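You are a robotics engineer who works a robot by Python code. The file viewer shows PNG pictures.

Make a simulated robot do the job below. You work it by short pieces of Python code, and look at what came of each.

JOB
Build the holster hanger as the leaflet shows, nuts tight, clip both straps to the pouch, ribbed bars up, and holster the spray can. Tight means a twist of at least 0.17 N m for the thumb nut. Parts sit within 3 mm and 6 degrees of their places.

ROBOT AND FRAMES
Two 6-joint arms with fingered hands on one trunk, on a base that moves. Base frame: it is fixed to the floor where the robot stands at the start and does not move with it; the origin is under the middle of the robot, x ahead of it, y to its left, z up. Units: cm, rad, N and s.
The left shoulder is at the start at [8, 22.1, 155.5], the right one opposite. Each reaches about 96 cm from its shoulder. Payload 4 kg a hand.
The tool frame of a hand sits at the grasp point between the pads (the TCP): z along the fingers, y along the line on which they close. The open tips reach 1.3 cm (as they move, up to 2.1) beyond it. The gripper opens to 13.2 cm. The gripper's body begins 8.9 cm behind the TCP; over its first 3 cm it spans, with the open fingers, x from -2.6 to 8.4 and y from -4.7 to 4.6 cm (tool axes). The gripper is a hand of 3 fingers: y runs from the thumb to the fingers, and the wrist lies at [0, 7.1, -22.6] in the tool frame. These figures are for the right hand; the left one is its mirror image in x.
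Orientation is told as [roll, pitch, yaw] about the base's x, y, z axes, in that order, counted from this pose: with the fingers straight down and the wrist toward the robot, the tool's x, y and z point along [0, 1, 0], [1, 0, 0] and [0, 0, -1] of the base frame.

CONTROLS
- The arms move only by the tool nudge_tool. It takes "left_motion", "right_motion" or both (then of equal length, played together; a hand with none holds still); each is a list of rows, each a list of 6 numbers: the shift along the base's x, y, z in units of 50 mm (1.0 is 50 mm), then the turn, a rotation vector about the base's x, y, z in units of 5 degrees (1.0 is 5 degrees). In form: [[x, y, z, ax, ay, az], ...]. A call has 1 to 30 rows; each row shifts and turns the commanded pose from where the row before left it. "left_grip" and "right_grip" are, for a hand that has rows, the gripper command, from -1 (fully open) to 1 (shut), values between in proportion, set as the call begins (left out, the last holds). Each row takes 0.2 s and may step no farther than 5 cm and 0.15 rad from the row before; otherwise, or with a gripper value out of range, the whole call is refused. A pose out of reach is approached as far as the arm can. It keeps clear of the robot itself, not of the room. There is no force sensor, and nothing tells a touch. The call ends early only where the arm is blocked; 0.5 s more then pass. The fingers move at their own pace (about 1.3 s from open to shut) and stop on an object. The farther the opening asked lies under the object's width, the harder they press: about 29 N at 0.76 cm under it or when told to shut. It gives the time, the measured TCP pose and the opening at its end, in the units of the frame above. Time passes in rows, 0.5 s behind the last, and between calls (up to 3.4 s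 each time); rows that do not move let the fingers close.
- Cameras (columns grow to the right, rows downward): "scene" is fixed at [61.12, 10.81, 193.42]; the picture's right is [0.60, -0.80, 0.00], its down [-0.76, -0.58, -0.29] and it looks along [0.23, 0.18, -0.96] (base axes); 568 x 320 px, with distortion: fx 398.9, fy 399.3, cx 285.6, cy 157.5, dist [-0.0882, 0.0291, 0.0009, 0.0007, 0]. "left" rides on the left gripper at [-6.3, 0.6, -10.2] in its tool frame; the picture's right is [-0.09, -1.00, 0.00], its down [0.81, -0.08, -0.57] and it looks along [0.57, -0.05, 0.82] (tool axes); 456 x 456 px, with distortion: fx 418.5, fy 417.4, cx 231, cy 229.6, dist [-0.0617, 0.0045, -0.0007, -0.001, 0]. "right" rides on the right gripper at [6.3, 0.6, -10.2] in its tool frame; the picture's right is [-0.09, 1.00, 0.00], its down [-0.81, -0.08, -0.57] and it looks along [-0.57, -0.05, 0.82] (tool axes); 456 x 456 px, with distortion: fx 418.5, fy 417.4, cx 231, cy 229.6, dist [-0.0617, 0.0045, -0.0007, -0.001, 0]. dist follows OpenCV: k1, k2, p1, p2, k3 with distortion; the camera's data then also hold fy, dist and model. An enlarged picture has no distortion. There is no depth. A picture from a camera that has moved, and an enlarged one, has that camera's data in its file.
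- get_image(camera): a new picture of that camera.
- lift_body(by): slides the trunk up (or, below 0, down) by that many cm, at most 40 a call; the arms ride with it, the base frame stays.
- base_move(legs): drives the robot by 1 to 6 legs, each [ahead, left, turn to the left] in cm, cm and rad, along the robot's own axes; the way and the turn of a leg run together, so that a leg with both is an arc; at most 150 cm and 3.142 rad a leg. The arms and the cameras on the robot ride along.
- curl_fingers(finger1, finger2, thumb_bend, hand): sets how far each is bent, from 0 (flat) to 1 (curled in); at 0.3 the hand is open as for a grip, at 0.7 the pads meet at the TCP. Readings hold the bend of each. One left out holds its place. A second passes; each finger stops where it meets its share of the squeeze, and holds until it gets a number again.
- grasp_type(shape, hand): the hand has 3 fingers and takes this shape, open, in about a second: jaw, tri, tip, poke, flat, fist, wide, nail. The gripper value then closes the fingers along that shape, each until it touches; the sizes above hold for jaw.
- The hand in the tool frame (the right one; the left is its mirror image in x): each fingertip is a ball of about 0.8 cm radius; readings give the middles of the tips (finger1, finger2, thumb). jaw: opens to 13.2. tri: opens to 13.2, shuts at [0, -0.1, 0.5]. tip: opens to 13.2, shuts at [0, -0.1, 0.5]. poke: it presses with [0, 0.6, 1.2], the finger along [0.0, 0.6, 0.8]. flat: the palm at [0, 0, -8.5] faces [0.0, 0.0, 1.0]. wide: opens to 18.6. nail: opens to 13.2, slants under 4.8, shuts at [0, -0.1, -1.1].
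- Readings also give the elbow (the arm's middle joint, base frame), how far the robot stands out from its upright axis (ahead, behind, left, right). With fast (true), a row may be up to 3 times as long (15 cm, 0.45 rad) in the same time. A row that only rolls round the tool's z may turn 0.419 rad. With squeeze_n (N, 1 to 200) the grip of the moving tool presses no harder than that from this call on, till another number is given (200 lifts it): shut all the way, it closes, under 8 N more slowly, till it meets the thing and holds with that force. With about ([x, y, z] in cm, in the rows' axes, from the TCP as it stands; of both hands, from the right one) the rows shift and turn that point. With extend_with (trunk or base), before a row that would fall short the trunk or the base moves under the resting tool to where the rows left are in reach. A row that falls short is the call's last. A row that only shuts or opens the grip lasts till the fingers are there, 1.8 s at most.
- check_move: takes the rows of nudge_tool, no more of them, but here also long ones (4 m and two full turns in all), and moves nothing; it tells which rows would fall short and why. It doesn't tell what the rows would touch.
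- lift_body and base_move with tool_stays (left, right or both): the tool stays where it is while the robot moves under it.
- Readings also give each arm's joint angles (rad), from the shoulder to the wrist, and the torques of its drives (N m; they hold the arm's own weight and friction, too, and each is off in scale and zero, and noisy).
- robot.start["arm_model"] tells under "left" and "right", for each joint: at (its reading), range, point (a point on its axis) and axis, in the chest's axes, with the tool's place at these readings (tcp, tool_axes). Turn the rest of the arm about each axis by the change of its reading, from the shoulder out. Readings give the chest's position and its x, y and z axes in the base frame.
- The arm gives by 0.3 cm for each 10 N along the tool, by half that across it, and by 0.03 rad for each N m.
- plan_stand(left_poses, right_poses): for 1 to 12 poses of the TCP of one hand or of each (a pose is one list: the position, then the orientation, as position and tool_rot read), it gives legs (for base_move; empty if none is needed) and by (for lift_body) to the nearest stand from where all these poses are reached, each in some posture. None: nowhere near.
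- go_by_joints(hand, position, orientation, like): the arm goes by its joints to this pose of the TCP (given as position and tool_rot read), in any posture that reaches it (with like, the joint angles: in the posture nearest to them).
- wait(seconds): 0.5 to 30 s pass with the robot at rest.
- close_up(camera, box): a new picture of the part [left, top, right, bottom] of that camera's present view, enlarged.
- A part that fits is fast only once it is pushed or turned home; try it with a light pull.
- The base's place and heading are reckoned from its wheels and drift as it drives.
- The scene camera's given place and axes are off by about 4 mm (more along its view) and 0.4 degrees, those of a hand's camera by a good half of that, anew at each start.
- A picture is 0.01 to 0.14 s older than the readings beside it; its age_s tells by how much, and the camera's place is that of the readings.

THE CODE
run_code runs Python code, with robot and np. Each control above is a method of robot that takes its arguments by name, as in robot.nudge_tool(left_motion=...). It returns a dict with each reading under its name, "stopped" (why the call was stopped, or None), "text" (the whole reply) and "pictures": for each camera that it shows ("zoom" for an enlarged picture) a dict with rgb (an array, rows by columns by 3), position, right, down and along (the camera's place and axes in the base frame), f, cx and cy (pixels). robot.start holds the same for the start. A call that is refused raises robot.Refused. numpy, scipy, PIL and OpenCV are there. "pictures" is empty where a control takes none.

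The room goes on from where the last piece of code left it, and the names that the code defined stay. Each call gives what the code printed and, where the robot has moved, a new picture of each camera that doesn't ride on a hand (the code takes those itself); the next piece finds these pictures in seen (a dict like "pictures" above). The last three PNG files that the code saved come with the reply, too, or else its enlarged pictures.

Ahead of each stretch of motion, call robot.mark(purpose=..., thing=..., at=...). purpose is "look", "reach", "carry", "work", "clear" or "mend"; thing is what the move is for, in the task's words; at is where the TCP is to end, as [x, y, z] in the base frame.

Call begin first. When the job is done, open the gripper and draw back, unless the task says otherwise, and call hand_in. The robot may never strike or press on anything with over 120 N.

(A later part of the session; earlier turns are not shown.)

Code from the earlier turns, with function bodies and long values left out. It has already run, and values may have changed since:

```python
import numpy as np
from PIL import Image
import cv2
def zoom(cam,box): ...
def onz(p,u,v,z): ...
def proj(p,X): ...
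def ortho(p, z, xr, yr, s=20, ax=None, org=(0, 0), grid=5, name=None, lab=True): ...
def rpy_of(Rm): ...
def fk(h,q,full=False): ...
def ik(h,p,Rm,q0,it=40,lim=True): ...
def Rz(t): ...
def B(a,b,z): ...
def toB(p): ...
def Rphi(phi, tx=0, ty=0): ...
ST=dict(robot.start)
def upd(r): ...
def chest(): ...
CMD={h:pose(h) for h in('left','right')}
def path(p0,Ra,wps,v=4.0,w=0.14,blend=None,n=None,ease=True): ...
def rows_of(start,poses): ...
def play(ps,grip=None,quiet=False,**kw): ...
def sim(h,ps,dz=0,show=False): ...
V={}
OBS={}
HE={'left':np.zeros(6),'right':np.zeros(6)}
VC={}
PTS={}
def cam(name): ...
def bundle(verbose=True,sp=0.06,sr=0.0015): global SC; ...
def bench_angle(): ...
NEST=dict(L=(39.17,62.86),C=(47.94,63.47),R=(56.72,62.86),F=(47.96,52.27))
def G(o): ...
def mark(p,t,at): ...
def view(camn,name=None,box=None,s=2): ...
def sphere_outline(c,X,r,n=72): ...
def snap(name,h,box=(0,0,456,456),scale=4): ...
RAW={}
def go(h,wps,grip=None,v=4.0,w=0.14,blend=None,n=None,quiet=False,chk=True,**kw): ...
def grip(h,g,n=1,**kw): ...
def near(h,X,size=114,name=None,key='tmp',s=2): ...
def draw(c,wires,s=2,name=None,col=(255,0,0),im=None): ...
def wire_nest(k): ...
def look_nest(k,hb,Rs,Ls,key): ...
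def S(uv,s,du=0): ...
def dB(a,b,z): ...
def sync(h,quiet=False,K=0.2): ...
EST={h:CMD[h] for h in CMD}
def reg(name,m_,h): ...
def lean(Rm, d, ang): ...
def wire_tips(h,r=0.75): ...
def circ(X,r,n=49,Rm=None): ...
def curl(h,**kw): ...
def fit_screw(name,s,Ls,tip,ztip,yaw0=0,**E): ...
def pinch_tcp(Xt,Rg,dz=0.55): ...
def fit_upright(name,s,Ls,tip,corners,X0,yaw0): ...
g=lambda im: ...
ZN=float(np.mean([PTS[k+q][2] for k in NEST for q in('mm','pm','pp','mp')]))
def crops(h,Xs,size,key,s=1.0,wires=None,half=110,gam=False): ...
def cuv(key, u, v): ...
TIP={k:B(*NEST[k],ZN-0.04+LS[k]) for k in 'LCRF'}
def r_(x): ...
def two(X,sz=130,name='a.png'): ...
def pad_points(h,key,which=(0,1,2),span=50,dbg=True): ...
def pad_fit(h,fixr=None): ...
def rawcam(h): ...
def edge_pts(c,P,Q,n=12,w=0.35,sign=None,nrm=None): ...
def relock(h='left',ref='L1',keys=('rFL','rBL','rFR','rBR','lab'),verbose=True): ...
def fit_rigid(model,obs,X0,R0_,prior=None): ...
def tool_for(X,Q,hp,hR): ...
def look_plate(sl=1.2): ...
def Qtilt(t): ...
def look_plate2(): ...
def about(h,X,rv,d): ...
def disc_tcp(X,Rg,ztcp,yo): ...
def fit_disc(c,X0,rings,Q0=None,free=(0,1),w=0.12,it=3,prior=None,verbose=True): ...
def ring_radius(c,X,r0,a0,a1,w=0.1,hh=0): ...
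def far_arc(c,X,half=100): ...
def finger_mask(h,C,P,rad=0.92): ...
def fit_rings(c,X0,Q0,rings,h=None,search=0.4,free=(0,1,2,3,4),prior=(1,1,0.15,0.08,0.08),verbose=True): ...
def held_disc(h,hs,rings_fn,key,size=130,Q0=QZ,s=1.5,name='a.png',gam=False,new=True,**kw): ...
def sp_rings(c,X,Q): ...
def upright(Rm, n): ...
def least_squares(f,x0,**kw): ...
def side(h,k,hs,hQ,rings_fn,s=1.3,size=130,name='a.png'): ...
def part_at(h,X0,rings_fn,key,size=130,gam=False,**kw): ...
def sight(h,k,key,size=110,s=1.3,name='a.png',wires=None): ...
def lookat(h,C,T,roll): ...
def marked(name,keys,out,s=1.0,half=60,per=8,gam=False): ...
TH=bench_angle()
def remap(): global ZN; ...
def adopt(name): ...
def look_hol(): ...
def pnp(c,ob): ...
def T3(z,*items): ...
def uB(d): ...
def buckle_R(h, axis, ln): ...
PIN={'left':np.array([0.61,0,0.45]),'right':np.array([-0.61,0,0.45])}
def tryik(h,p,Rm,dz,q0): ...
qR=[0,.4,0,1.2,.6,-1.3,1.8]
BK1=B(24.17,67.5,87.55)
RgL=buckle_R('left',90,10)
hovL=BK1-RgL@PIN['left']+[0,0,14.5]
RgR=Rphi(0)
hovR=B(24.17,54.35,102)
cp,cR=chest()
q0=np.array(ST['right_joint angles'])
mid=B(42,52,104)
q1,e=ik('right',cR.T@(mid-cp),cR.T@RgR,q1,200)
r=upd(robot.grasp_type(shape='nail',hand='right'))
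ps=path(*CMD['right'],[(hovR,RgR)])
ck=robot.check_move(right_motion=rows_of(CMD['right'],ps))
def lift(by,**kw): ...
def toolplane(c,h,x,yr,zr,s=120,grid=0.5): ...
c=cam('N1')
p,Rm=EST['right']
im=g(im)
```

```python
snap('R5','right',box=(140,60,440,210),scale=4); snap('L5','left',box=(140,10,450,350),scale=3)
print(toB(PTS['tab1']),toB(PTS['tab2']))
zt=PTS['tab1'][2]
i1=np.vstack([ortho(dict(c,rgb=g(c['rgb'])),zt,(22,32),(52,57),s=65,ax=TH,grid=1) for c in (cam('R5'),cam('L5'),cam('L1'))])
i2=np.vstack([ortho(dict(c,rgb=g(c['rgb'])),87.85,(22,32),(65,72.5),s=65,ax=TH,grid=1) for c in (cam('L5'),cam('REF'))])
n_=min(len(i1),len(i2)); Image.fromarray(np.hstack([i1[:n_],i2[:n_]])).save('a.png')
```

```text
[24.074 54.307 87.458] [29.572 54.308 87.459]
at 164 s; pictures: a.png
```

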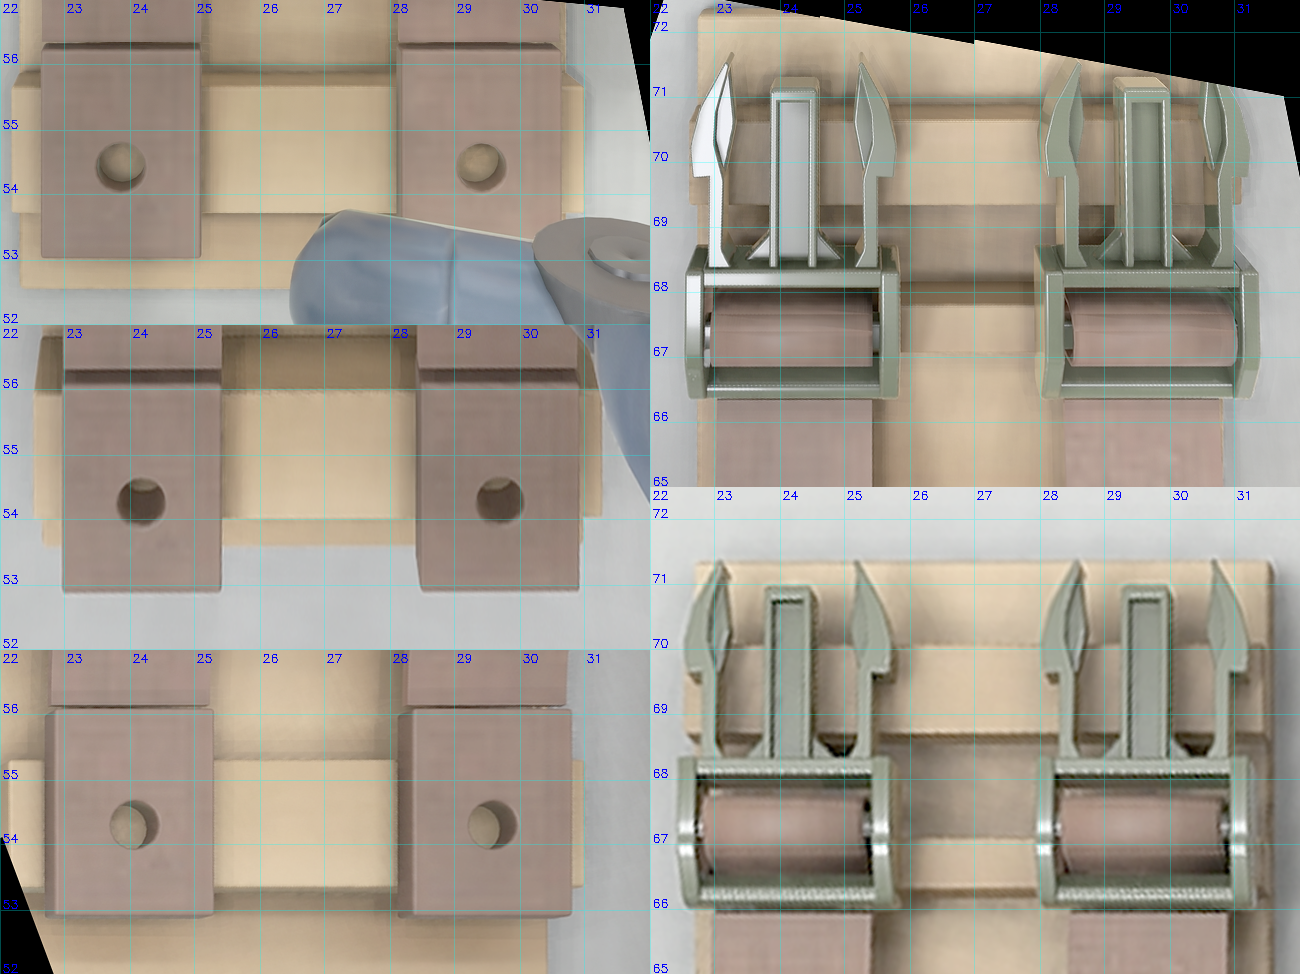

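```python
def ouv(name,a,b,z): return tuple(proj(cam(name),B(a,b,z)))
OBS['R5']={'tab1':ouv('R5',23.86,54.44,zt),'tab2':ouv('R5',29.41,54.43,zt)}
OBS['L5']={'tab1':ouv('L5',24.17,54.28,zt),'tab2':ouv('L5',29.68,54.28,zt),'bk1':ouv('L5',24.22,70.95,87.72),'bk2':ouv('L5',29.56,70.95,87.72)}
OBS['L5']['bk1']=ouv('L5',24.22,71.12,87.85); OBS['L5']['bk2']=ouv('L5',29.55,71.12,87.85)
OBS['REF']['bk1']=ouv('REF',24.12,70.97,87.85); OBS['REF']['bk2']=ouv('REF',29.63,70.97,87.85)
bundle(sp=0.12,verbose=False); TH=bench_angle(); remap(); print(HE,toB(VC['R5'][:3]),toB(VC['L5'][:3]),toB(PTS['bk1']),toB(PTS['bk2']),toB(PTS['tab1']))
adopt('R5'); adopt('L5')
RgL=buckle_R('left',90,0); BK1=PTS['bk1'].copy()+dB(0,-3.38,0); BK1[2]=87.58
tL=BK1-RgL@PIN['left']; tR=PTS['tab1']+dB(0.3,0.04,0); tR[2]=87.0
psL=path(*CMD['left'],[(tL,RgL)],n=4); psR=path(*CMD['right'],[(tR,Rphi(0))],n=4)
psL+= [(tL+dB(0,-0.7,3),RgL)]; psR+=[(tR+dB(0,0,3),Rphi(0))]
print(toB(tL),toB(tR)); print(robot.check_move(left_motion=rows_of(CMD['left'],psL),right_motion=rows_of(CMD['right'],psR))['text'])
z=zoom('scene',[70,150,230,290]); Image.fromarray(cv2.resize(z['rgb'],None,fx=1.6,fy=1.6,interpolation=cv2.INTER_CUBIC)).save('a.png')
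```

```text
{'L': (38.987, 62.868), 'C': (47.781, 63.477), 'R': (56.587, 62.862), 'F': (47.794, 52.243)} 88.07462973450572 -28.922239400827642 {'L': array([38.989, 62.815, 89.999]), 'C': array([47.757, 63.436, 90.709]), 'R': array([56.607, 62.839, 90.005]), 'F': array([47.789, 52.212, 90.702])} [43.639 70.784 87.392] [54.857 70.806 87.397]
{'left': array([-0.228,  0.071, -0.087, -0.002,  0.002, -0.001]), 'right': array([ 0.13 ,  0.082, -0.005,  0.003, -0.002,  0.003])} [ 0.117 -0.105 -0.057] [-0.104  0.07   0.036] [24.047 71.084 87.544] [29.537 71.079 87.52 ] [24.041 54.33  87.485]
[24.205 68.293 88.03 ] [24.341 54.37  87.   ]
every row is in reach
left fingertips at the last pose, as now bent (base frame): [[52.0, 50.7, 90.4], [50.4, 49.0, 90.4], [56.8, 44.6, 90.5]]
right fingertips at the last pose, as now bent (base frame): [[50.3, 35.8, 91.2], [49.1, 33.7, 91.1], [45.3, 37.2, 91.3]]
at 164 s; pictures: scene, a.png
```

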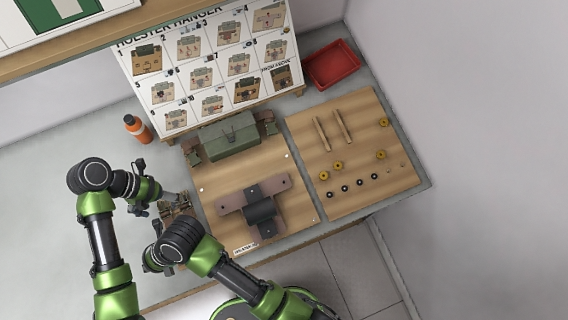

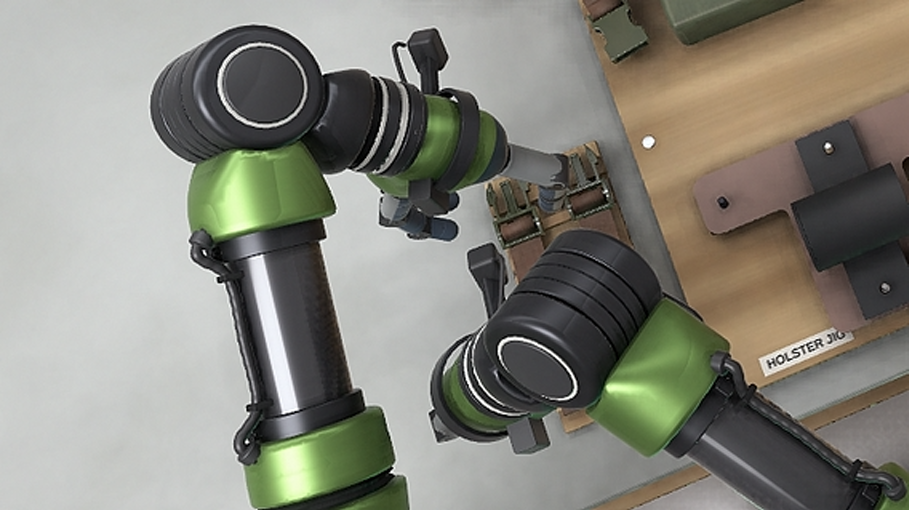

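```python
def go2(wl,wr,grip=None,v=3.0,w=0.12,blend=None,quiet=False,chk=True,**kw):
    a_=path(*CMD['left'],wl,v=v,w=w,blend=blend); b_=path(*CMD['right'],wr,v=v,w=w,blend=blend); n=max(len(a_),len(b_))
    a_=path(*CMD['left'],wl,v=v,w=w,blend=blend,n=n); b_=path(*CMD['right'],wr,v=v,w=w,blend=blend,n=n)
    if chk and n>3 and not(sim('left',a_) and sim('right',b_)): raise RuntimeError('reach')
    r=play({'left':a_,'right':b_},grip,quiet=True,**kw); sync('left',quiet); sync('right',quiet); return r
BK1=PTS['bk1'].copy(); BK1=B(toB(BK1)[0]+0.03,67.92,87.52); tL=BK1-RgL@PIN['left']
tR=PTS['tab1']+dB(0.3,0.04,0); tR[2]=PTS['tab1'][2]-0.47
mark('reach','strap',tR)
go2([(tL+[0,0,1.4],RgL)],[(tR+[0,0,0.8],Rphi(0))],grip={'left':G(3.6),'right':G(2.2)},v=1.2,squeeze_n=12)
print(ST['left_fingertips'],ST['right_fingertips'])
def box_wire(X,axis,l0,l1,hw,z0,z1):
    u=uB(axis); w_=uB(axis-90); sq=[(l0,-hw),(l1,-hw),(l1,hw),(l0,hw),(l0,-hw)]
    return [np.array([X+u*l+w_*y+[0,0,z] for l,y in sq]) for z in (z0,z1)]
BF1=B(toB(BK1)[0],68.35,87.43)
near('left',BK1,230,key='L6'); i1=draw(dict(cam('L6'),rgb=g(V['L6']['rgb'])),box_wire(BF1,90,-2.3,0,1.63,0.45,0.45),s=1.4)
near('right',PTS['tab1'],200,key='R6'); i2=draw(dict(cam('R6'),rgb=g(V['R6']['rgb'])),box_wire(PTS['tab1'],90,-1.4,1.8,1.22,0,0)+[circ(PTS['tab1'],0.37)],s=1.4)
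Image.fromarray(np.hstack([i1,i2])).save('a.png')
```

```text
sim left rows 5 worst 0.00 margin 0.09 jump 0.04 q [ 0.025  0.185  0.     1.572  0.712 -1.782  1.611]
sim right rows 5 worst 0.00 margin 0.56 jump 0.03 q [-0.735  0.123  0.     1.605  0.595 -1.357  2.107]
left at [24.255 68.486 89.352] phi 164.9 miss [ 0.104 -0.117 -0.089] (cam-tcp [ 0.067  0.041 -0.117] ) rot [-0.005  0.    -0.001] open 3.6 chest 145.45
right at [24.324 54.385 87.816] phi 0.1 miss [-0.085  0.07   0.004] (cam-tcp [-0.171  0.225 -0.063] ) rot [ 0.    -0.003  0.001] open 2.16 chest 145.45
[[-1.14, 2.65, 0.52], [1.26, 2.58, 0.54], [0.0, -2.68, 0.46]] [[1.19, 1.96, -1.07], [-1.21, 1.94, -1.12], [0.02, -1.93, -1.22]]
at 166 s; pictures: scene, a.png
```

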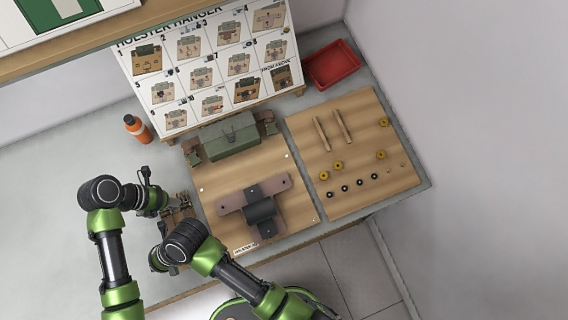

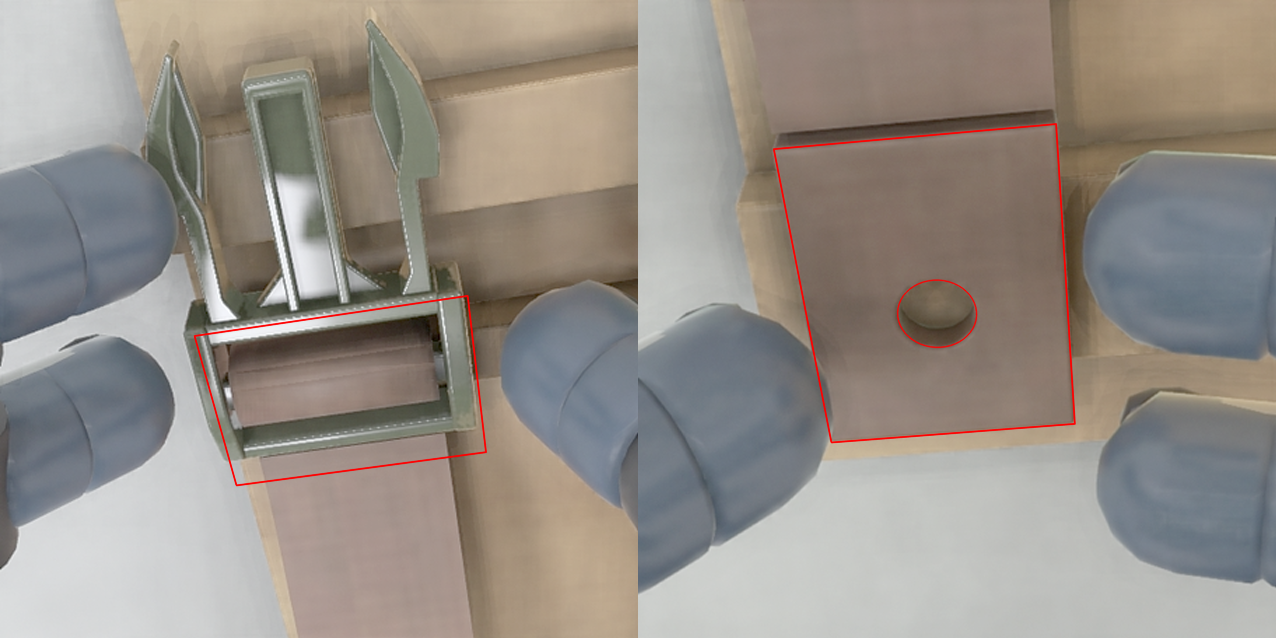

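```python
go2([(tL+dB(-0.04,0.04,0),RgL)],[(tR,Rphi(0))],v=0.8,blend=0)
grip('right',1,n=1,squeeze_n=5); sync('right',K=0)
def tab_view(h,key,name='a.png',s=1.4,wires=None):
    o='left' if h=='right' else 'right'; p,Rm=EST[h]; X=p+Rm@np.array([0,-0.3,-0.45]); sync(o,True,K=0)
    near(h,X,200,key=key); near(o,X,110,key=key+'o')
    i1=draw(dict(cam(key),rgb=g(V[key]['rgb'])),wires or [],s=s); i2=draw(dict(cam(key+'o'),rgb=g(V[key+'o']['rgb'])),wires or [],s=s)
    Image.fromarray(np.hstack([i1,i2[::-1]])).save(name)
tab_view('right','R7',wires=box_wire(PTS['tab1'],90,-1.4,1.8,1.22,0,0)+[circ(PTS['tab1'],0.37)])
```

```text
left at [24.238 68.539 88.08 ] phi 164.7 miss [ 0.216 -0.05   0.549] (cam-tcp [ 0.179 -0.061  0.198] ) rot [-0.    -0.015 -0.003] open 3.69 chest 145.48
right at [24.322 54.387 87.014] phi 0.1 miss [-0.094  0.085 -0.003] (cam-tcp [ 0.002  0.156 -0.096] ) rot [ 0.    -0.003  0.002] open 2.16 chest 145.48
open 1.49 bend [0.71, 0.71, 0.52] tips [[1.19, 1.64, -1.06], [-1.21, 1.62, -1.08], [0.06, -1.63, -1.24]]
right at [24.322 54.387 87.014] phi 0.1 miss [-0.079  0.068  0.048] (cam-tcp [-0.006  0.155 -0.096] ) rot [ 0.    -0.002  0.   ] open 1.49 chest 145.47
at 169 s; pictures: scene, a.png
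```

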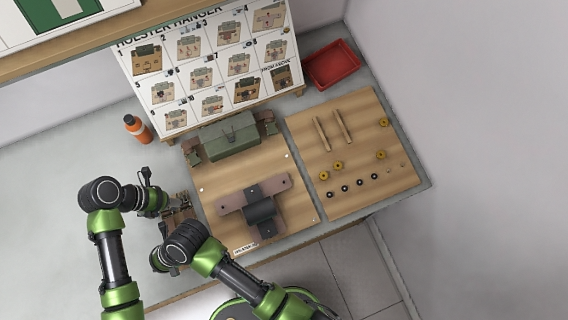

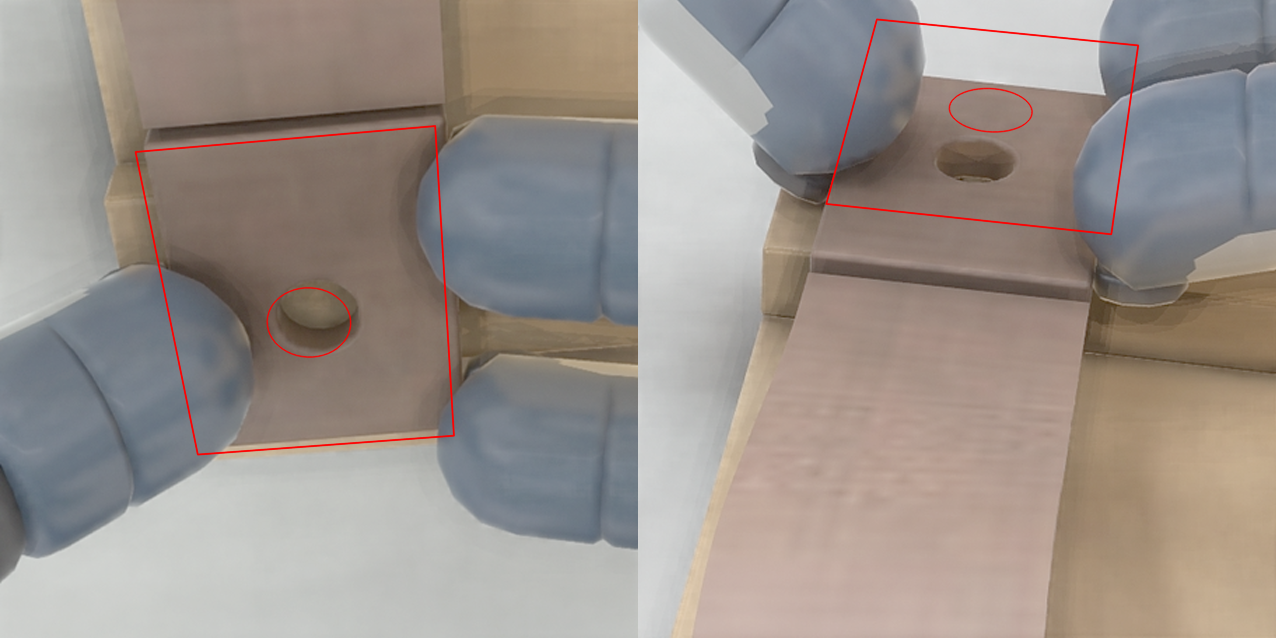

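```python
print(ST['left_fingertips'],ST['left_position'],toB(ST['left_position']))
near('left',BK1,300,key='L7'); i1=draw(dict(cam('L7'),rgb=g(V['L7']['rgb'])),[],s=1.8,name='a.png')
```

```text
[[-1.14, 2.65, 0.52], [1.26, 2.58, 0.54], [0.0, -2.68, 0.42]] [54.39, 48.26, 88.47] [24.267 68.545 88.47 ]
at 169 s; pictures: a.png
```

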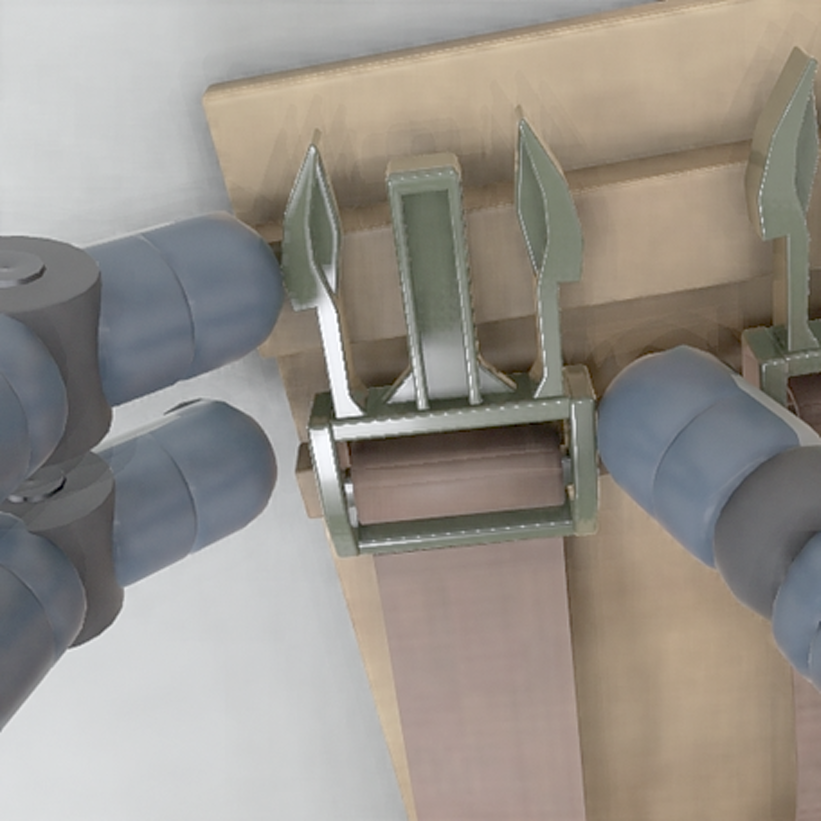

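```python
CMD['left']=(tL+dB(-0.04,0.04,0),RgL)
mark('mend','strap buckle',tL+dB(-0.1,0.2,0.1))
go('left',[(tL+dB(-0.12,0.2,0.65),RgL)],n=1)
curl('left',finger2=0.602,thumb_bend=0.602)
go('left',[(tL+dB(-0.12,0.2,0.1),RgL)],n=2)
near('left',BK1,300,key='L7'); i1=draw(dict(cam('L7'),rgb=g(V['L7']['rgb'])),box_wire(BF1,90,-2.3,0,1.63,0.45,0.45),s=1.5,name='a.png')
```

```text
left at [24.142 68.685 88.632] phi 164.9 miss [ 0.135 -0.119  0.058] (cam-tcp [ 0.238  0.013 -0.023] ) rot [ 0.    -0.008  0.   ] open 3.66 chest 145.41
open 4.19 bend [0.59, 0.6, 0.58] tips [[-1.18, 2.81, 0.62], [1.2, 2.41, 0.54], [-0.02, -2.95, 0.39]]
left at [24.124 68.706 88.076] phi 165.1 miss [ 0.048 -0.014  0.03 ] (cam-tcp [0.114 0.296 0.02 ] ) rot [ 0.003 -0.003  0.002] open 4.13 chest 145.39
at 172 s; pictures: scene, a.png
```

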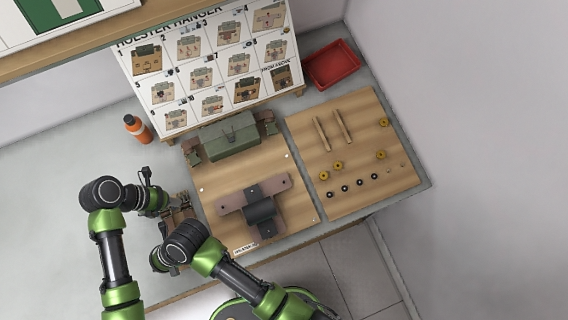

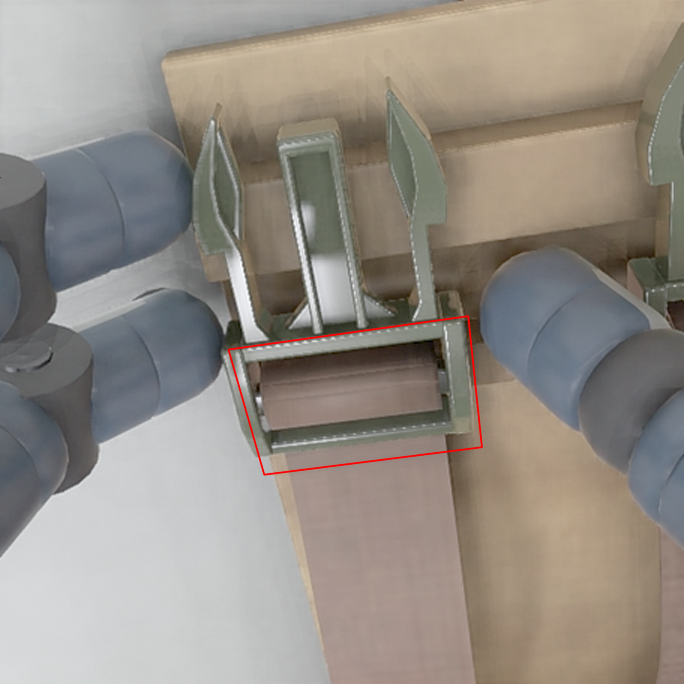

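```python
p,Rm=CMD['left']; th_=p+Rm@np.array([0,-2.9,0.4])
tg,Rg=about('left',th_,np.array([0,0,np.radians(6.0)]),dB(0.1,0,0))
mark('reach','strap buckle',tg)
go('left',[(tg,Rg)],n=1,squeeze_n=15)
curl('left',finger2=0.66,thumb_bend=0.66)
near('left',BK1,300,key='L7'); i1=draw(dict(cam('L7'),rgb=g(V['L7']['rgb'])),box_wire(BF1,90,-2.3,0,1.63,0.45,0.45),s=1.5,name='a.png')
p,Rm=EST['left']; print([toB(p+Rm@np.array(q)) for q in ST['left_fingertips']])
```

```text
left at [24.184 68.416 88.069] phi 171.0 miss [ 0.114  0.032 -0.035] (cam-tcp [ 0.01  -0.029 -0.099] ) rot [-0.001  0.006  0.001] open 3.81 chest 145.38
open 3.62 bend [0.58, 0.61, 0.64] tips [[-1.23, 2.66, 0.58], [1.24, 2.24, 0.74], [-0.04, -2.36, 0.54]]
[array([21.748, 70.048, 87.498]), array([21.776, 67.543, 87.334]), array([26.52 , 68.087, 87.522])]
at 174 s; pictures: scene, a.png
```

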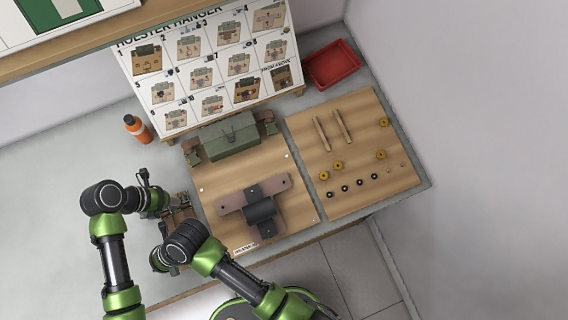

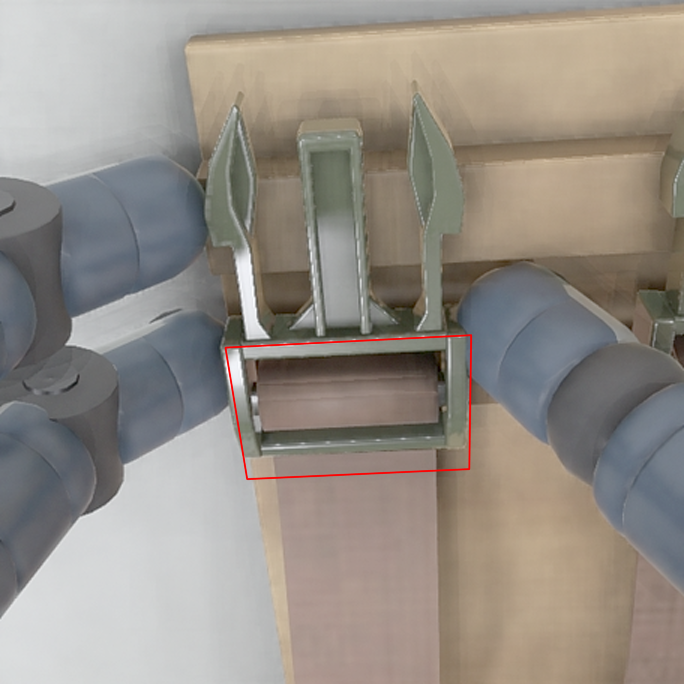

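```python
curl('left',finger1=0.5)
pl,Rl=CMD['left']; pr,Rr=CMD['right']
hpB=Rl.T@(BF1+dB(-0.03,0.02,0)-pl); hRB=Rl.T@Rz(TH)
mark('carry','strap',B(*NEST['L'],88.5))
go2([(pl+dB(0,-0.4,2.0),None)],[(pr+[0,0,2.0],None)],v=0.8,blend=0)
p,Rm=EST['right']; hpT=np.array([-0.0,-0.27,-0.45]); X=p+Rm@hpT
tab_view('right','R8',wires=box_wire(X,90,-1.4,1.8,1.22,0,0)+[circ(X,0.37)]); print(ST['right_fingertips'],ST['left_fingertips'])
view('left','b.png',s=1.3);
```

```text
open 4.8 bend [0.51, 0.6, 0.64] tips [[-1.14, 3.97, 0.54], [1.24, 2.24, 0.74], [-0.02, -2.23, 0.62]]
left at [24.199 68.015 90.045] phi 170.9 miss [ 0.073 -0.004 -0.121] (cam-tcp [ 0.078  0.084 -0.105] ) rot [-0.     0.001 -0.002] open 4.8 chest 145.38
right at [24.284 54.408 89.028] phi -0.1 miss [-0.187  0.104  0.067] (cam-tcp [-0.005  0.164 -0.038] ) rot [ 0.    -0.001 -0.002] open 1.44 chest 145.38
[[1.22, 1.48, -1.08], [-1.21, 1.62, -1.08], [0.06, -1.63, -1.24]] [[-1.16, 3.98, 0.65], [1.17, 2.21, 0.63], [0.0, -2.36, 0.63]]
at 177 s; pictures: scene, a.png, b.png
```

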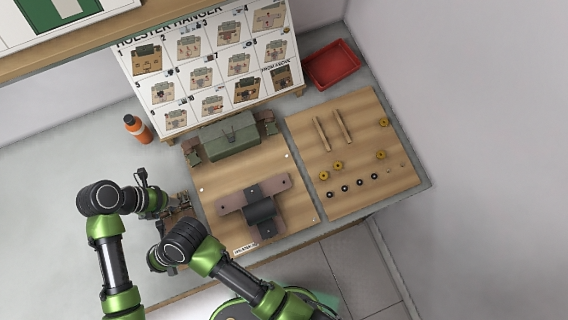

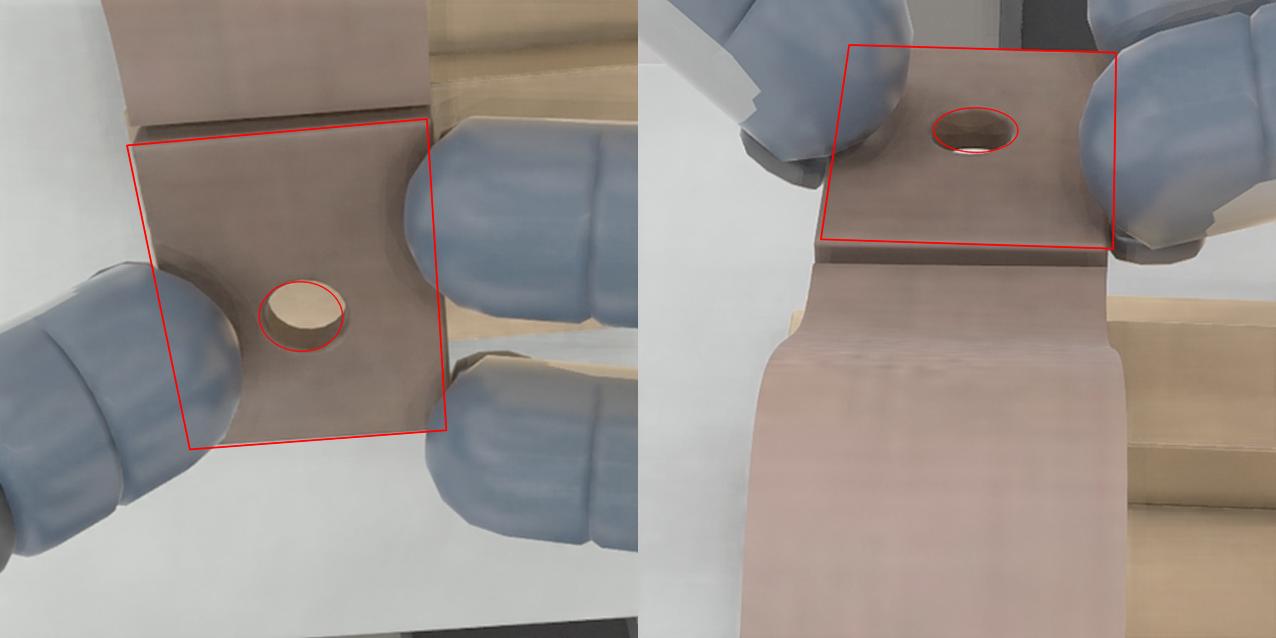

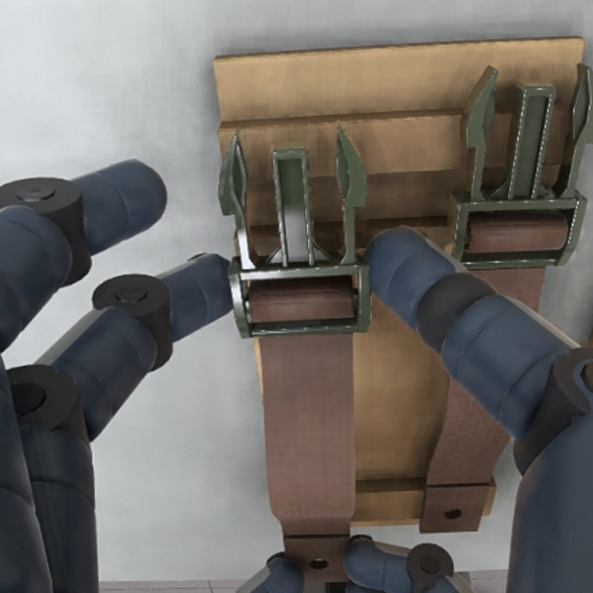

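```python
hpT=np.array([0.0,-0.23,-0.45]); hRT=Rphi(0).T@Rz(TH)
def strap_poses(hT,hB,X,axis,dist,dz):
    Q=Rz(TH+np.radians(axis-90)); o={}
    o[hT]=tool_for(X,Q,hpT,hRT); o[hB]=tool_for(X+dist*uB(axis)+[0,0,dz],Q,hpB,hRB); return o
def carry_strap(hT,hB,wps,**kw):
    W=[strap_poses(hT,hB,*w_) for w_ in wps]; n=None
    # same timing for both hands: interpolate the strap's own pose
    P=[EST[hT][0]+EST[hT][1]@hpT]+[w_[0] for w_ in wps]; Xb=CMD[hB][0]+CMD[hB][1]@hpB; d0=toB(Xb-(CMD[hT][0]+CMD[hT][1]@hpT))
    par=[[np.degrees(np.arctan2(d0[1],d0[0])),np.hypot(d0[0],d0[1]),d0[2]]]+[list(w_[1:]) for w_ in wps]
    P[0]=CMD[hT][0]+CMD[hT][1]@hpT; Z=np.c_[np.array(P),np.array(par)]; v=kw.pop('v',2.5)
    T=np.r_[0,np.cumsum(np.maximum(np.linalg.norm(np.diff(Z[:,:3],axis=0),axis=1)/v,np.maximum(np.abs(np.diff(Z[:,4:],axis=0)).max(1)/v,0.3)))]; bl=1.5 if T[-1]>3 else 0; N=int(np.ceil(T[-1]+bl)); ps={hT:[],hB:[]}
    for k in range(1,N+1):
        t=k/N*(T[-1]+bl); z=np.mean([[np.interp(t-d,T,Z[:,j]) for j in range(6)] for d in np.linspace(0,bl,7)],0)
        o=strap_poses(hT,hB,z[:3],*z[3:])
        for h in ps: ps[h].append(o[h])
    print(par[0]); assert all(sim(h,ps[h]) for h in ps)
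    ck=robot.check_move(**{h+'_motion':rows_of(CMD[h],ps[h]) for h in ps}); assert 'every row' in ck['text'],ck['text']
    play(ps,quiet=True); sync('left'); sync('right')
carry_strap('right','left',[(B(25,56,93),90,13.55,0),(B(33,61.6,93.2),97,13.5,0),(TIP['L']+[0,0,2.75],100,13.5,0)])
p,Rm=EST['right']; X=p+Rm@hpT
near('right',(X+TIP['L'])/2,200,key='R9'); c=cam('R9'); c['rgb']=g(c['rgb']); i1=draw(c,[circ(TIP['L'],0.2),circ(B(*NEST['L'],ZN+0.4),0.355)],s=1.4,col=(0,255,0),im=draw(c,box_wire(X,100,-1.4,1.8,1.22,0,0)+[circ(X,0.37)],s=1.4))
i2=cv2.resize(g(RAW['left']['rgb']),i1.shape[:2],interpolation=cv2.INTER_CUBIC); Image.fromarray(np.hstack([i1,i2])).save('a.png')
```

```text
[np.float64(89.96909137863321), np.float64(13.561077008777639), np.float64(-0.07168825607062956)]
sim right rows 10 worst 0.01 margin 0.24 jump 0.07 q [-0.348  0.246  0.     1.576  0.716 -1.768  1.73 ]
sim left rows 10 worst 0.01 margin 0.23 jump 0.06 q [-0.184  0.442  0.     1.319  0.641 -1.481  1.988]
left at [36.799 76.183 93.392] phi -179.0 miss [0.132 0.019 0.018] (cam-tcp [ 0.106 -0.018  0.113] ) rot [0.001 0.002 0.001] open 4.79 chest 145.46
right at [39.243 62.866 92.301] phi 9.8 miss [0.133 0.055 0.009] (cam-tcp [-0.074  0.242 -0.143] ) rot [-0.003  0.002 -0.003] open 1.4 chest 145.46
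at 179 s; pictures: scene, a.png
```

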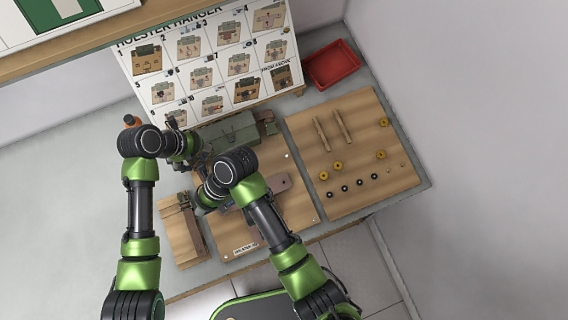

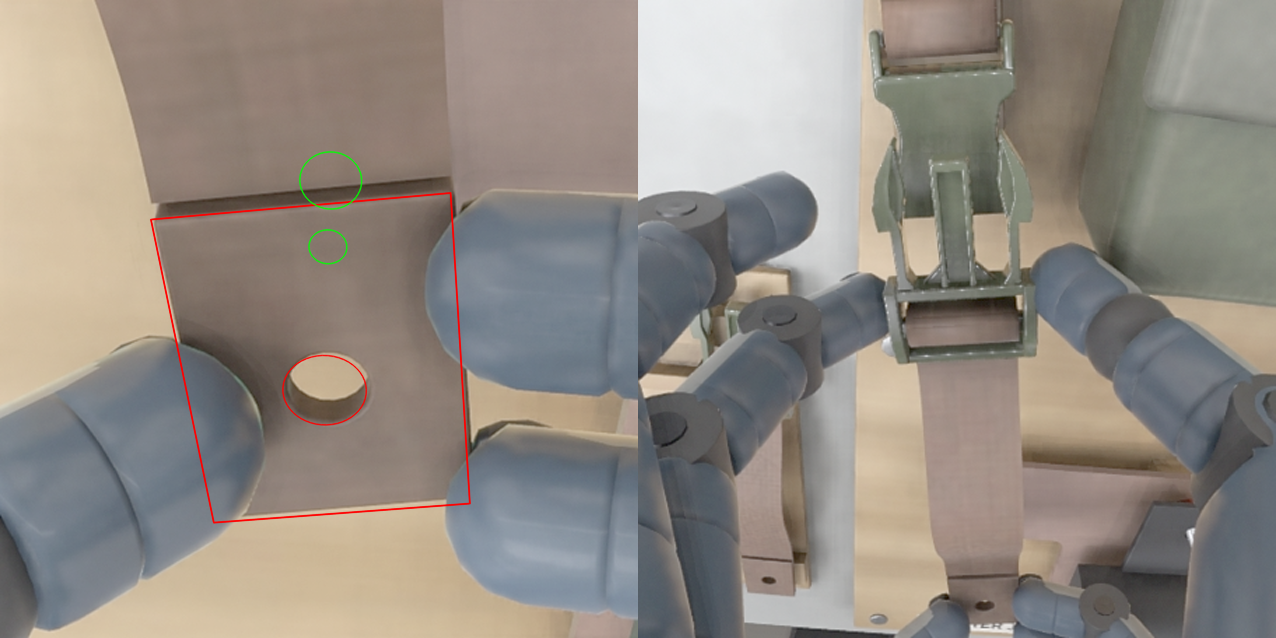

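```python
relock('right','REF',keys=('rFL','lab')); CMD['right']=(EST['right'][0],CMD['right'][1])
p,Rm=EST['right']; X=p+Rm@hpT
Xh=onz(cam('R9'),*S((327,387),1.4),(V['R9']['tcp']+V['R9']['R']@hpT)[2]); hpT=V['R9']['R'].T@(Xh-V['R9']['tcp']); print(hpT)
carry_strap('right','left',[(TIP['L']+[0,0,0.35+0.2],100,13.45,1.0)],v=0.8)
def tab_look(h,k,axis,s=1.4):
    o='left' if h=='right' else 'right'; p,Rm=EST[h]; X=p+Rm@hpT; W=box_wire(X,axis,-1.4,1.8,1.22,0,0)+[circ(X,0.37)]; T=[circ(TIP[k],0.2)]; ims=[]; print('hole',toB(X),'tip',toB(TIP[k]))
    for hh,sz in((h,110),(o,70)):
        near(hh,X,sz,key='T'+hh); c=cam('T'+hh); c['rgb']=g(c['rgb']); ims.append(draw(c,T,s=s,col=(0,255,0),im=draw(c,W,s=s)))
    Image.fromarray(np.hstack(ims)).save('a.png')
tab_look('right','L',100)
```

```text
relock ['lab'] [ 0.138  0.044 -0.037] [ 0.    -0.     0.001] res [ 0.2 -0.1]
[ 0.033 -0.201 -0.45 ]
[np.float64(100.74375724837842), np.float64(13.441864463971886), np.float64(0.03887625154558805)]
sim right rows 3 worst 0.01 margin 0.25 jump 0.05 q [-0.348  0.236  0.     1.523  0.708 -1.721  1.688]
sim left rows 3 worst 0.00 margin 0.54 jump 0.04 q [-0.186  0.437  0.     1.29   0.643 -1.452  1.968]
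left at [36.772 76.143 92.23 ] phi -178.8 miss [-0.046  0.065  0.208] (cam-tcp [ 0.151  0.234 -0.046] ) rot [ 0.003 -0.007  0.003] open 4.58 chest 145.36
right at [39.16  62.805 90.1  ] phi 10.3 miss [-0.165 -0.065  0.002] (cam-tcp [ 0.06   0.175 -0.017] ) rot [-0.002  0.     0.007] open 1.4 chest 145.36
hole [38.956 62.802 90.55 ] tip [38.989 62.815 89.999]
at 181 s; pictures: scene, a.png
```

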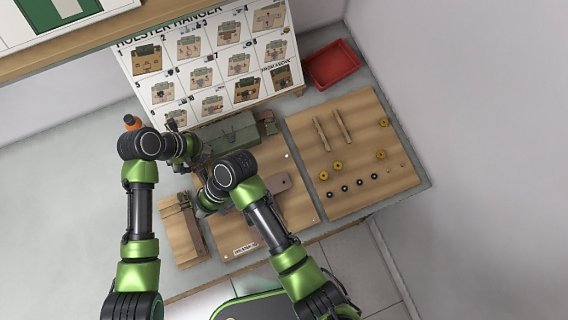

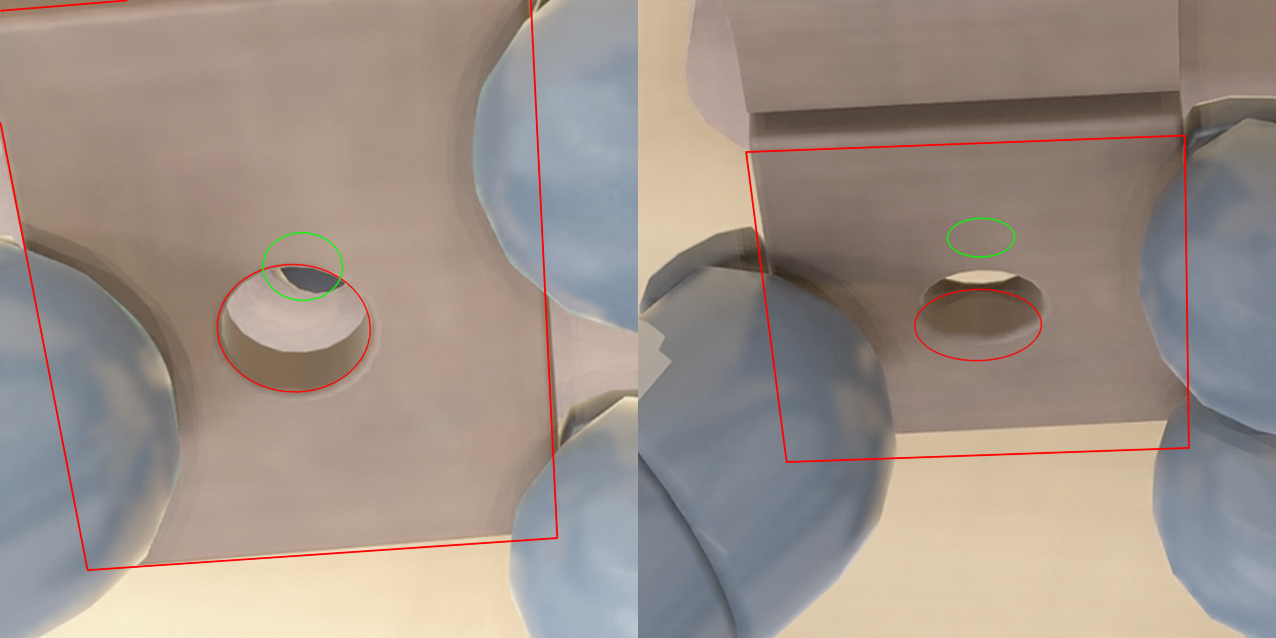

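```python
Xt=onz(cam('Tright'),*S((320,259),1.4),TIP['L'][2]); print(toB(Xt-TIP['L']))
CMD['left']=(CMD['left'][0]-[0,0,0.04],CMD['left'][1])
carry_strap('right','left',[(Xt+[0,0,0.45],100,13.2,1.4),(Xt+[0,0,0.1],100,13.05,1.75),(Xt+[0,0,-0.45],100,12.9,2.3)],v=0.35)
tab_look('right','L',100,s=1.1)
```

```text
[0.086 0.052 0.   ]
[np.float64(99.87720193603671), np.float64(13.471800761489177), np.float64(1.0010313339996912)]
sim right rows 6 worst 0.01 margin 0.29 jump 0.02 q [-0.345  0.235  0.     1.498  0.706 -1.703  1.669]
sim left rows 6 worst 0.00 margin 0.54 jump 0.04 q [-0.193  0.426  0.     1.318  0.64  -1.462  1.985]
left at [36.905 75.67  92.505] phi -178.6 miss [-0.288  0.151  0.084] (cam-tcp [ 0.076  0.045 -0.035] ) rot [ 0.006 -0.003  0.006] open 4.59 chest 145.38
right at [39.246 62.875 89.101] phi 9.9 miss [-0.162  0.025  0.008] (cam-tcp [ 0.119  0.094 -0.005] ) rot [-0.004 -0.002 -0.002] open 1.41 chest 145.38
hole [39.042 62.874 89.551] tip [38.989 62.815 89.999]
at 182 s; pictures: scene, a.png
```

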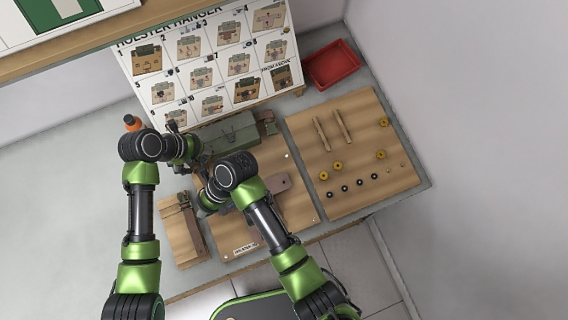

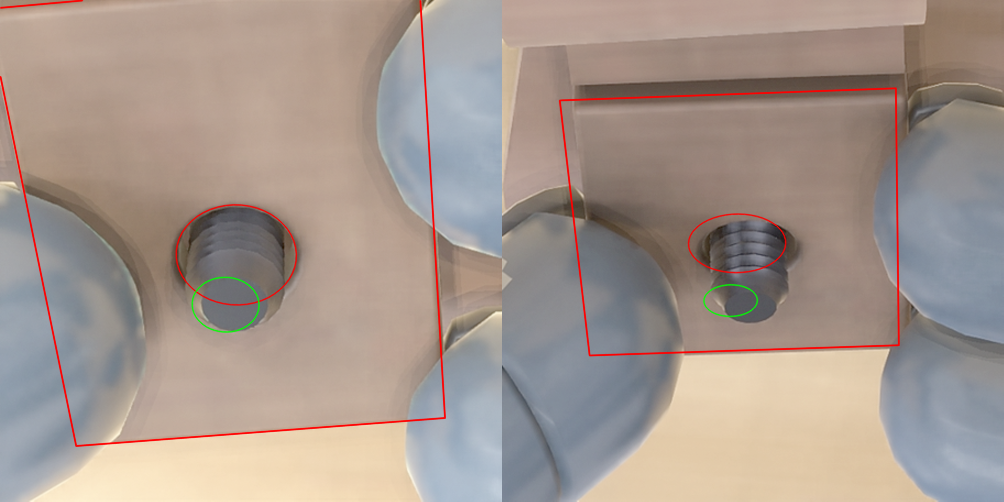

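```python
sync('left',K=0);sync('right',K=0)
print(ST['left_joint angles'],ST['right_joint angles'])
tab_look('right','L',100)
a_=view('left');b_=view('right')
Image.fromarray(cv2.resize(np.hstack([a_['rgb'],b_['rgb']]),None,fx=1.5,fy=1.5,interpolation=cv2.INTER_CUBIC)).save('b.png')
view('scene','c.png',s=2.2)
print(hpB,hRB,hpT,hRT)
```

```text
left at [36.905 75.67  92.505] phi -178.6 miss [-0.23   0.121  0.067] (cam-tcp [ 0.076  0.045 -0.035] ) rot [ 0.004 -0.002  0.005] open 4.59 chest 145.38
right at [39.246 62.875 89.101] phi 9.9 miss [-0.129  0.02   0.007] (cam-tcp [ 0.119  0.094 -0.005] ) rot [-0.003 -0.002 -0.002] open 1.41 chest 145.38
[-0.19, 0.408, 0.0, 1.356, 0.637, -1.468, 1.995] [-0.351, 0.223, 0.0, 1.522, 0.705, -1.705, 1.682]
hole [39.042 62.874 89.551] tip [38.989 62.815 89.999]
[0.067 0.128 0.639] [[-0.156 -0.988 -0.   ]
 [-0.988  0.156  0.001]
 [-0.001  0.001 -1.   ]] [ 0.033 -0.201 -0.45 ] [[-0.  1.  0.]
 [ 1. -0.  0.]
 [ 0.  0. -1.]]
at 182 s; pictures: a.png, b.png, c.png
```

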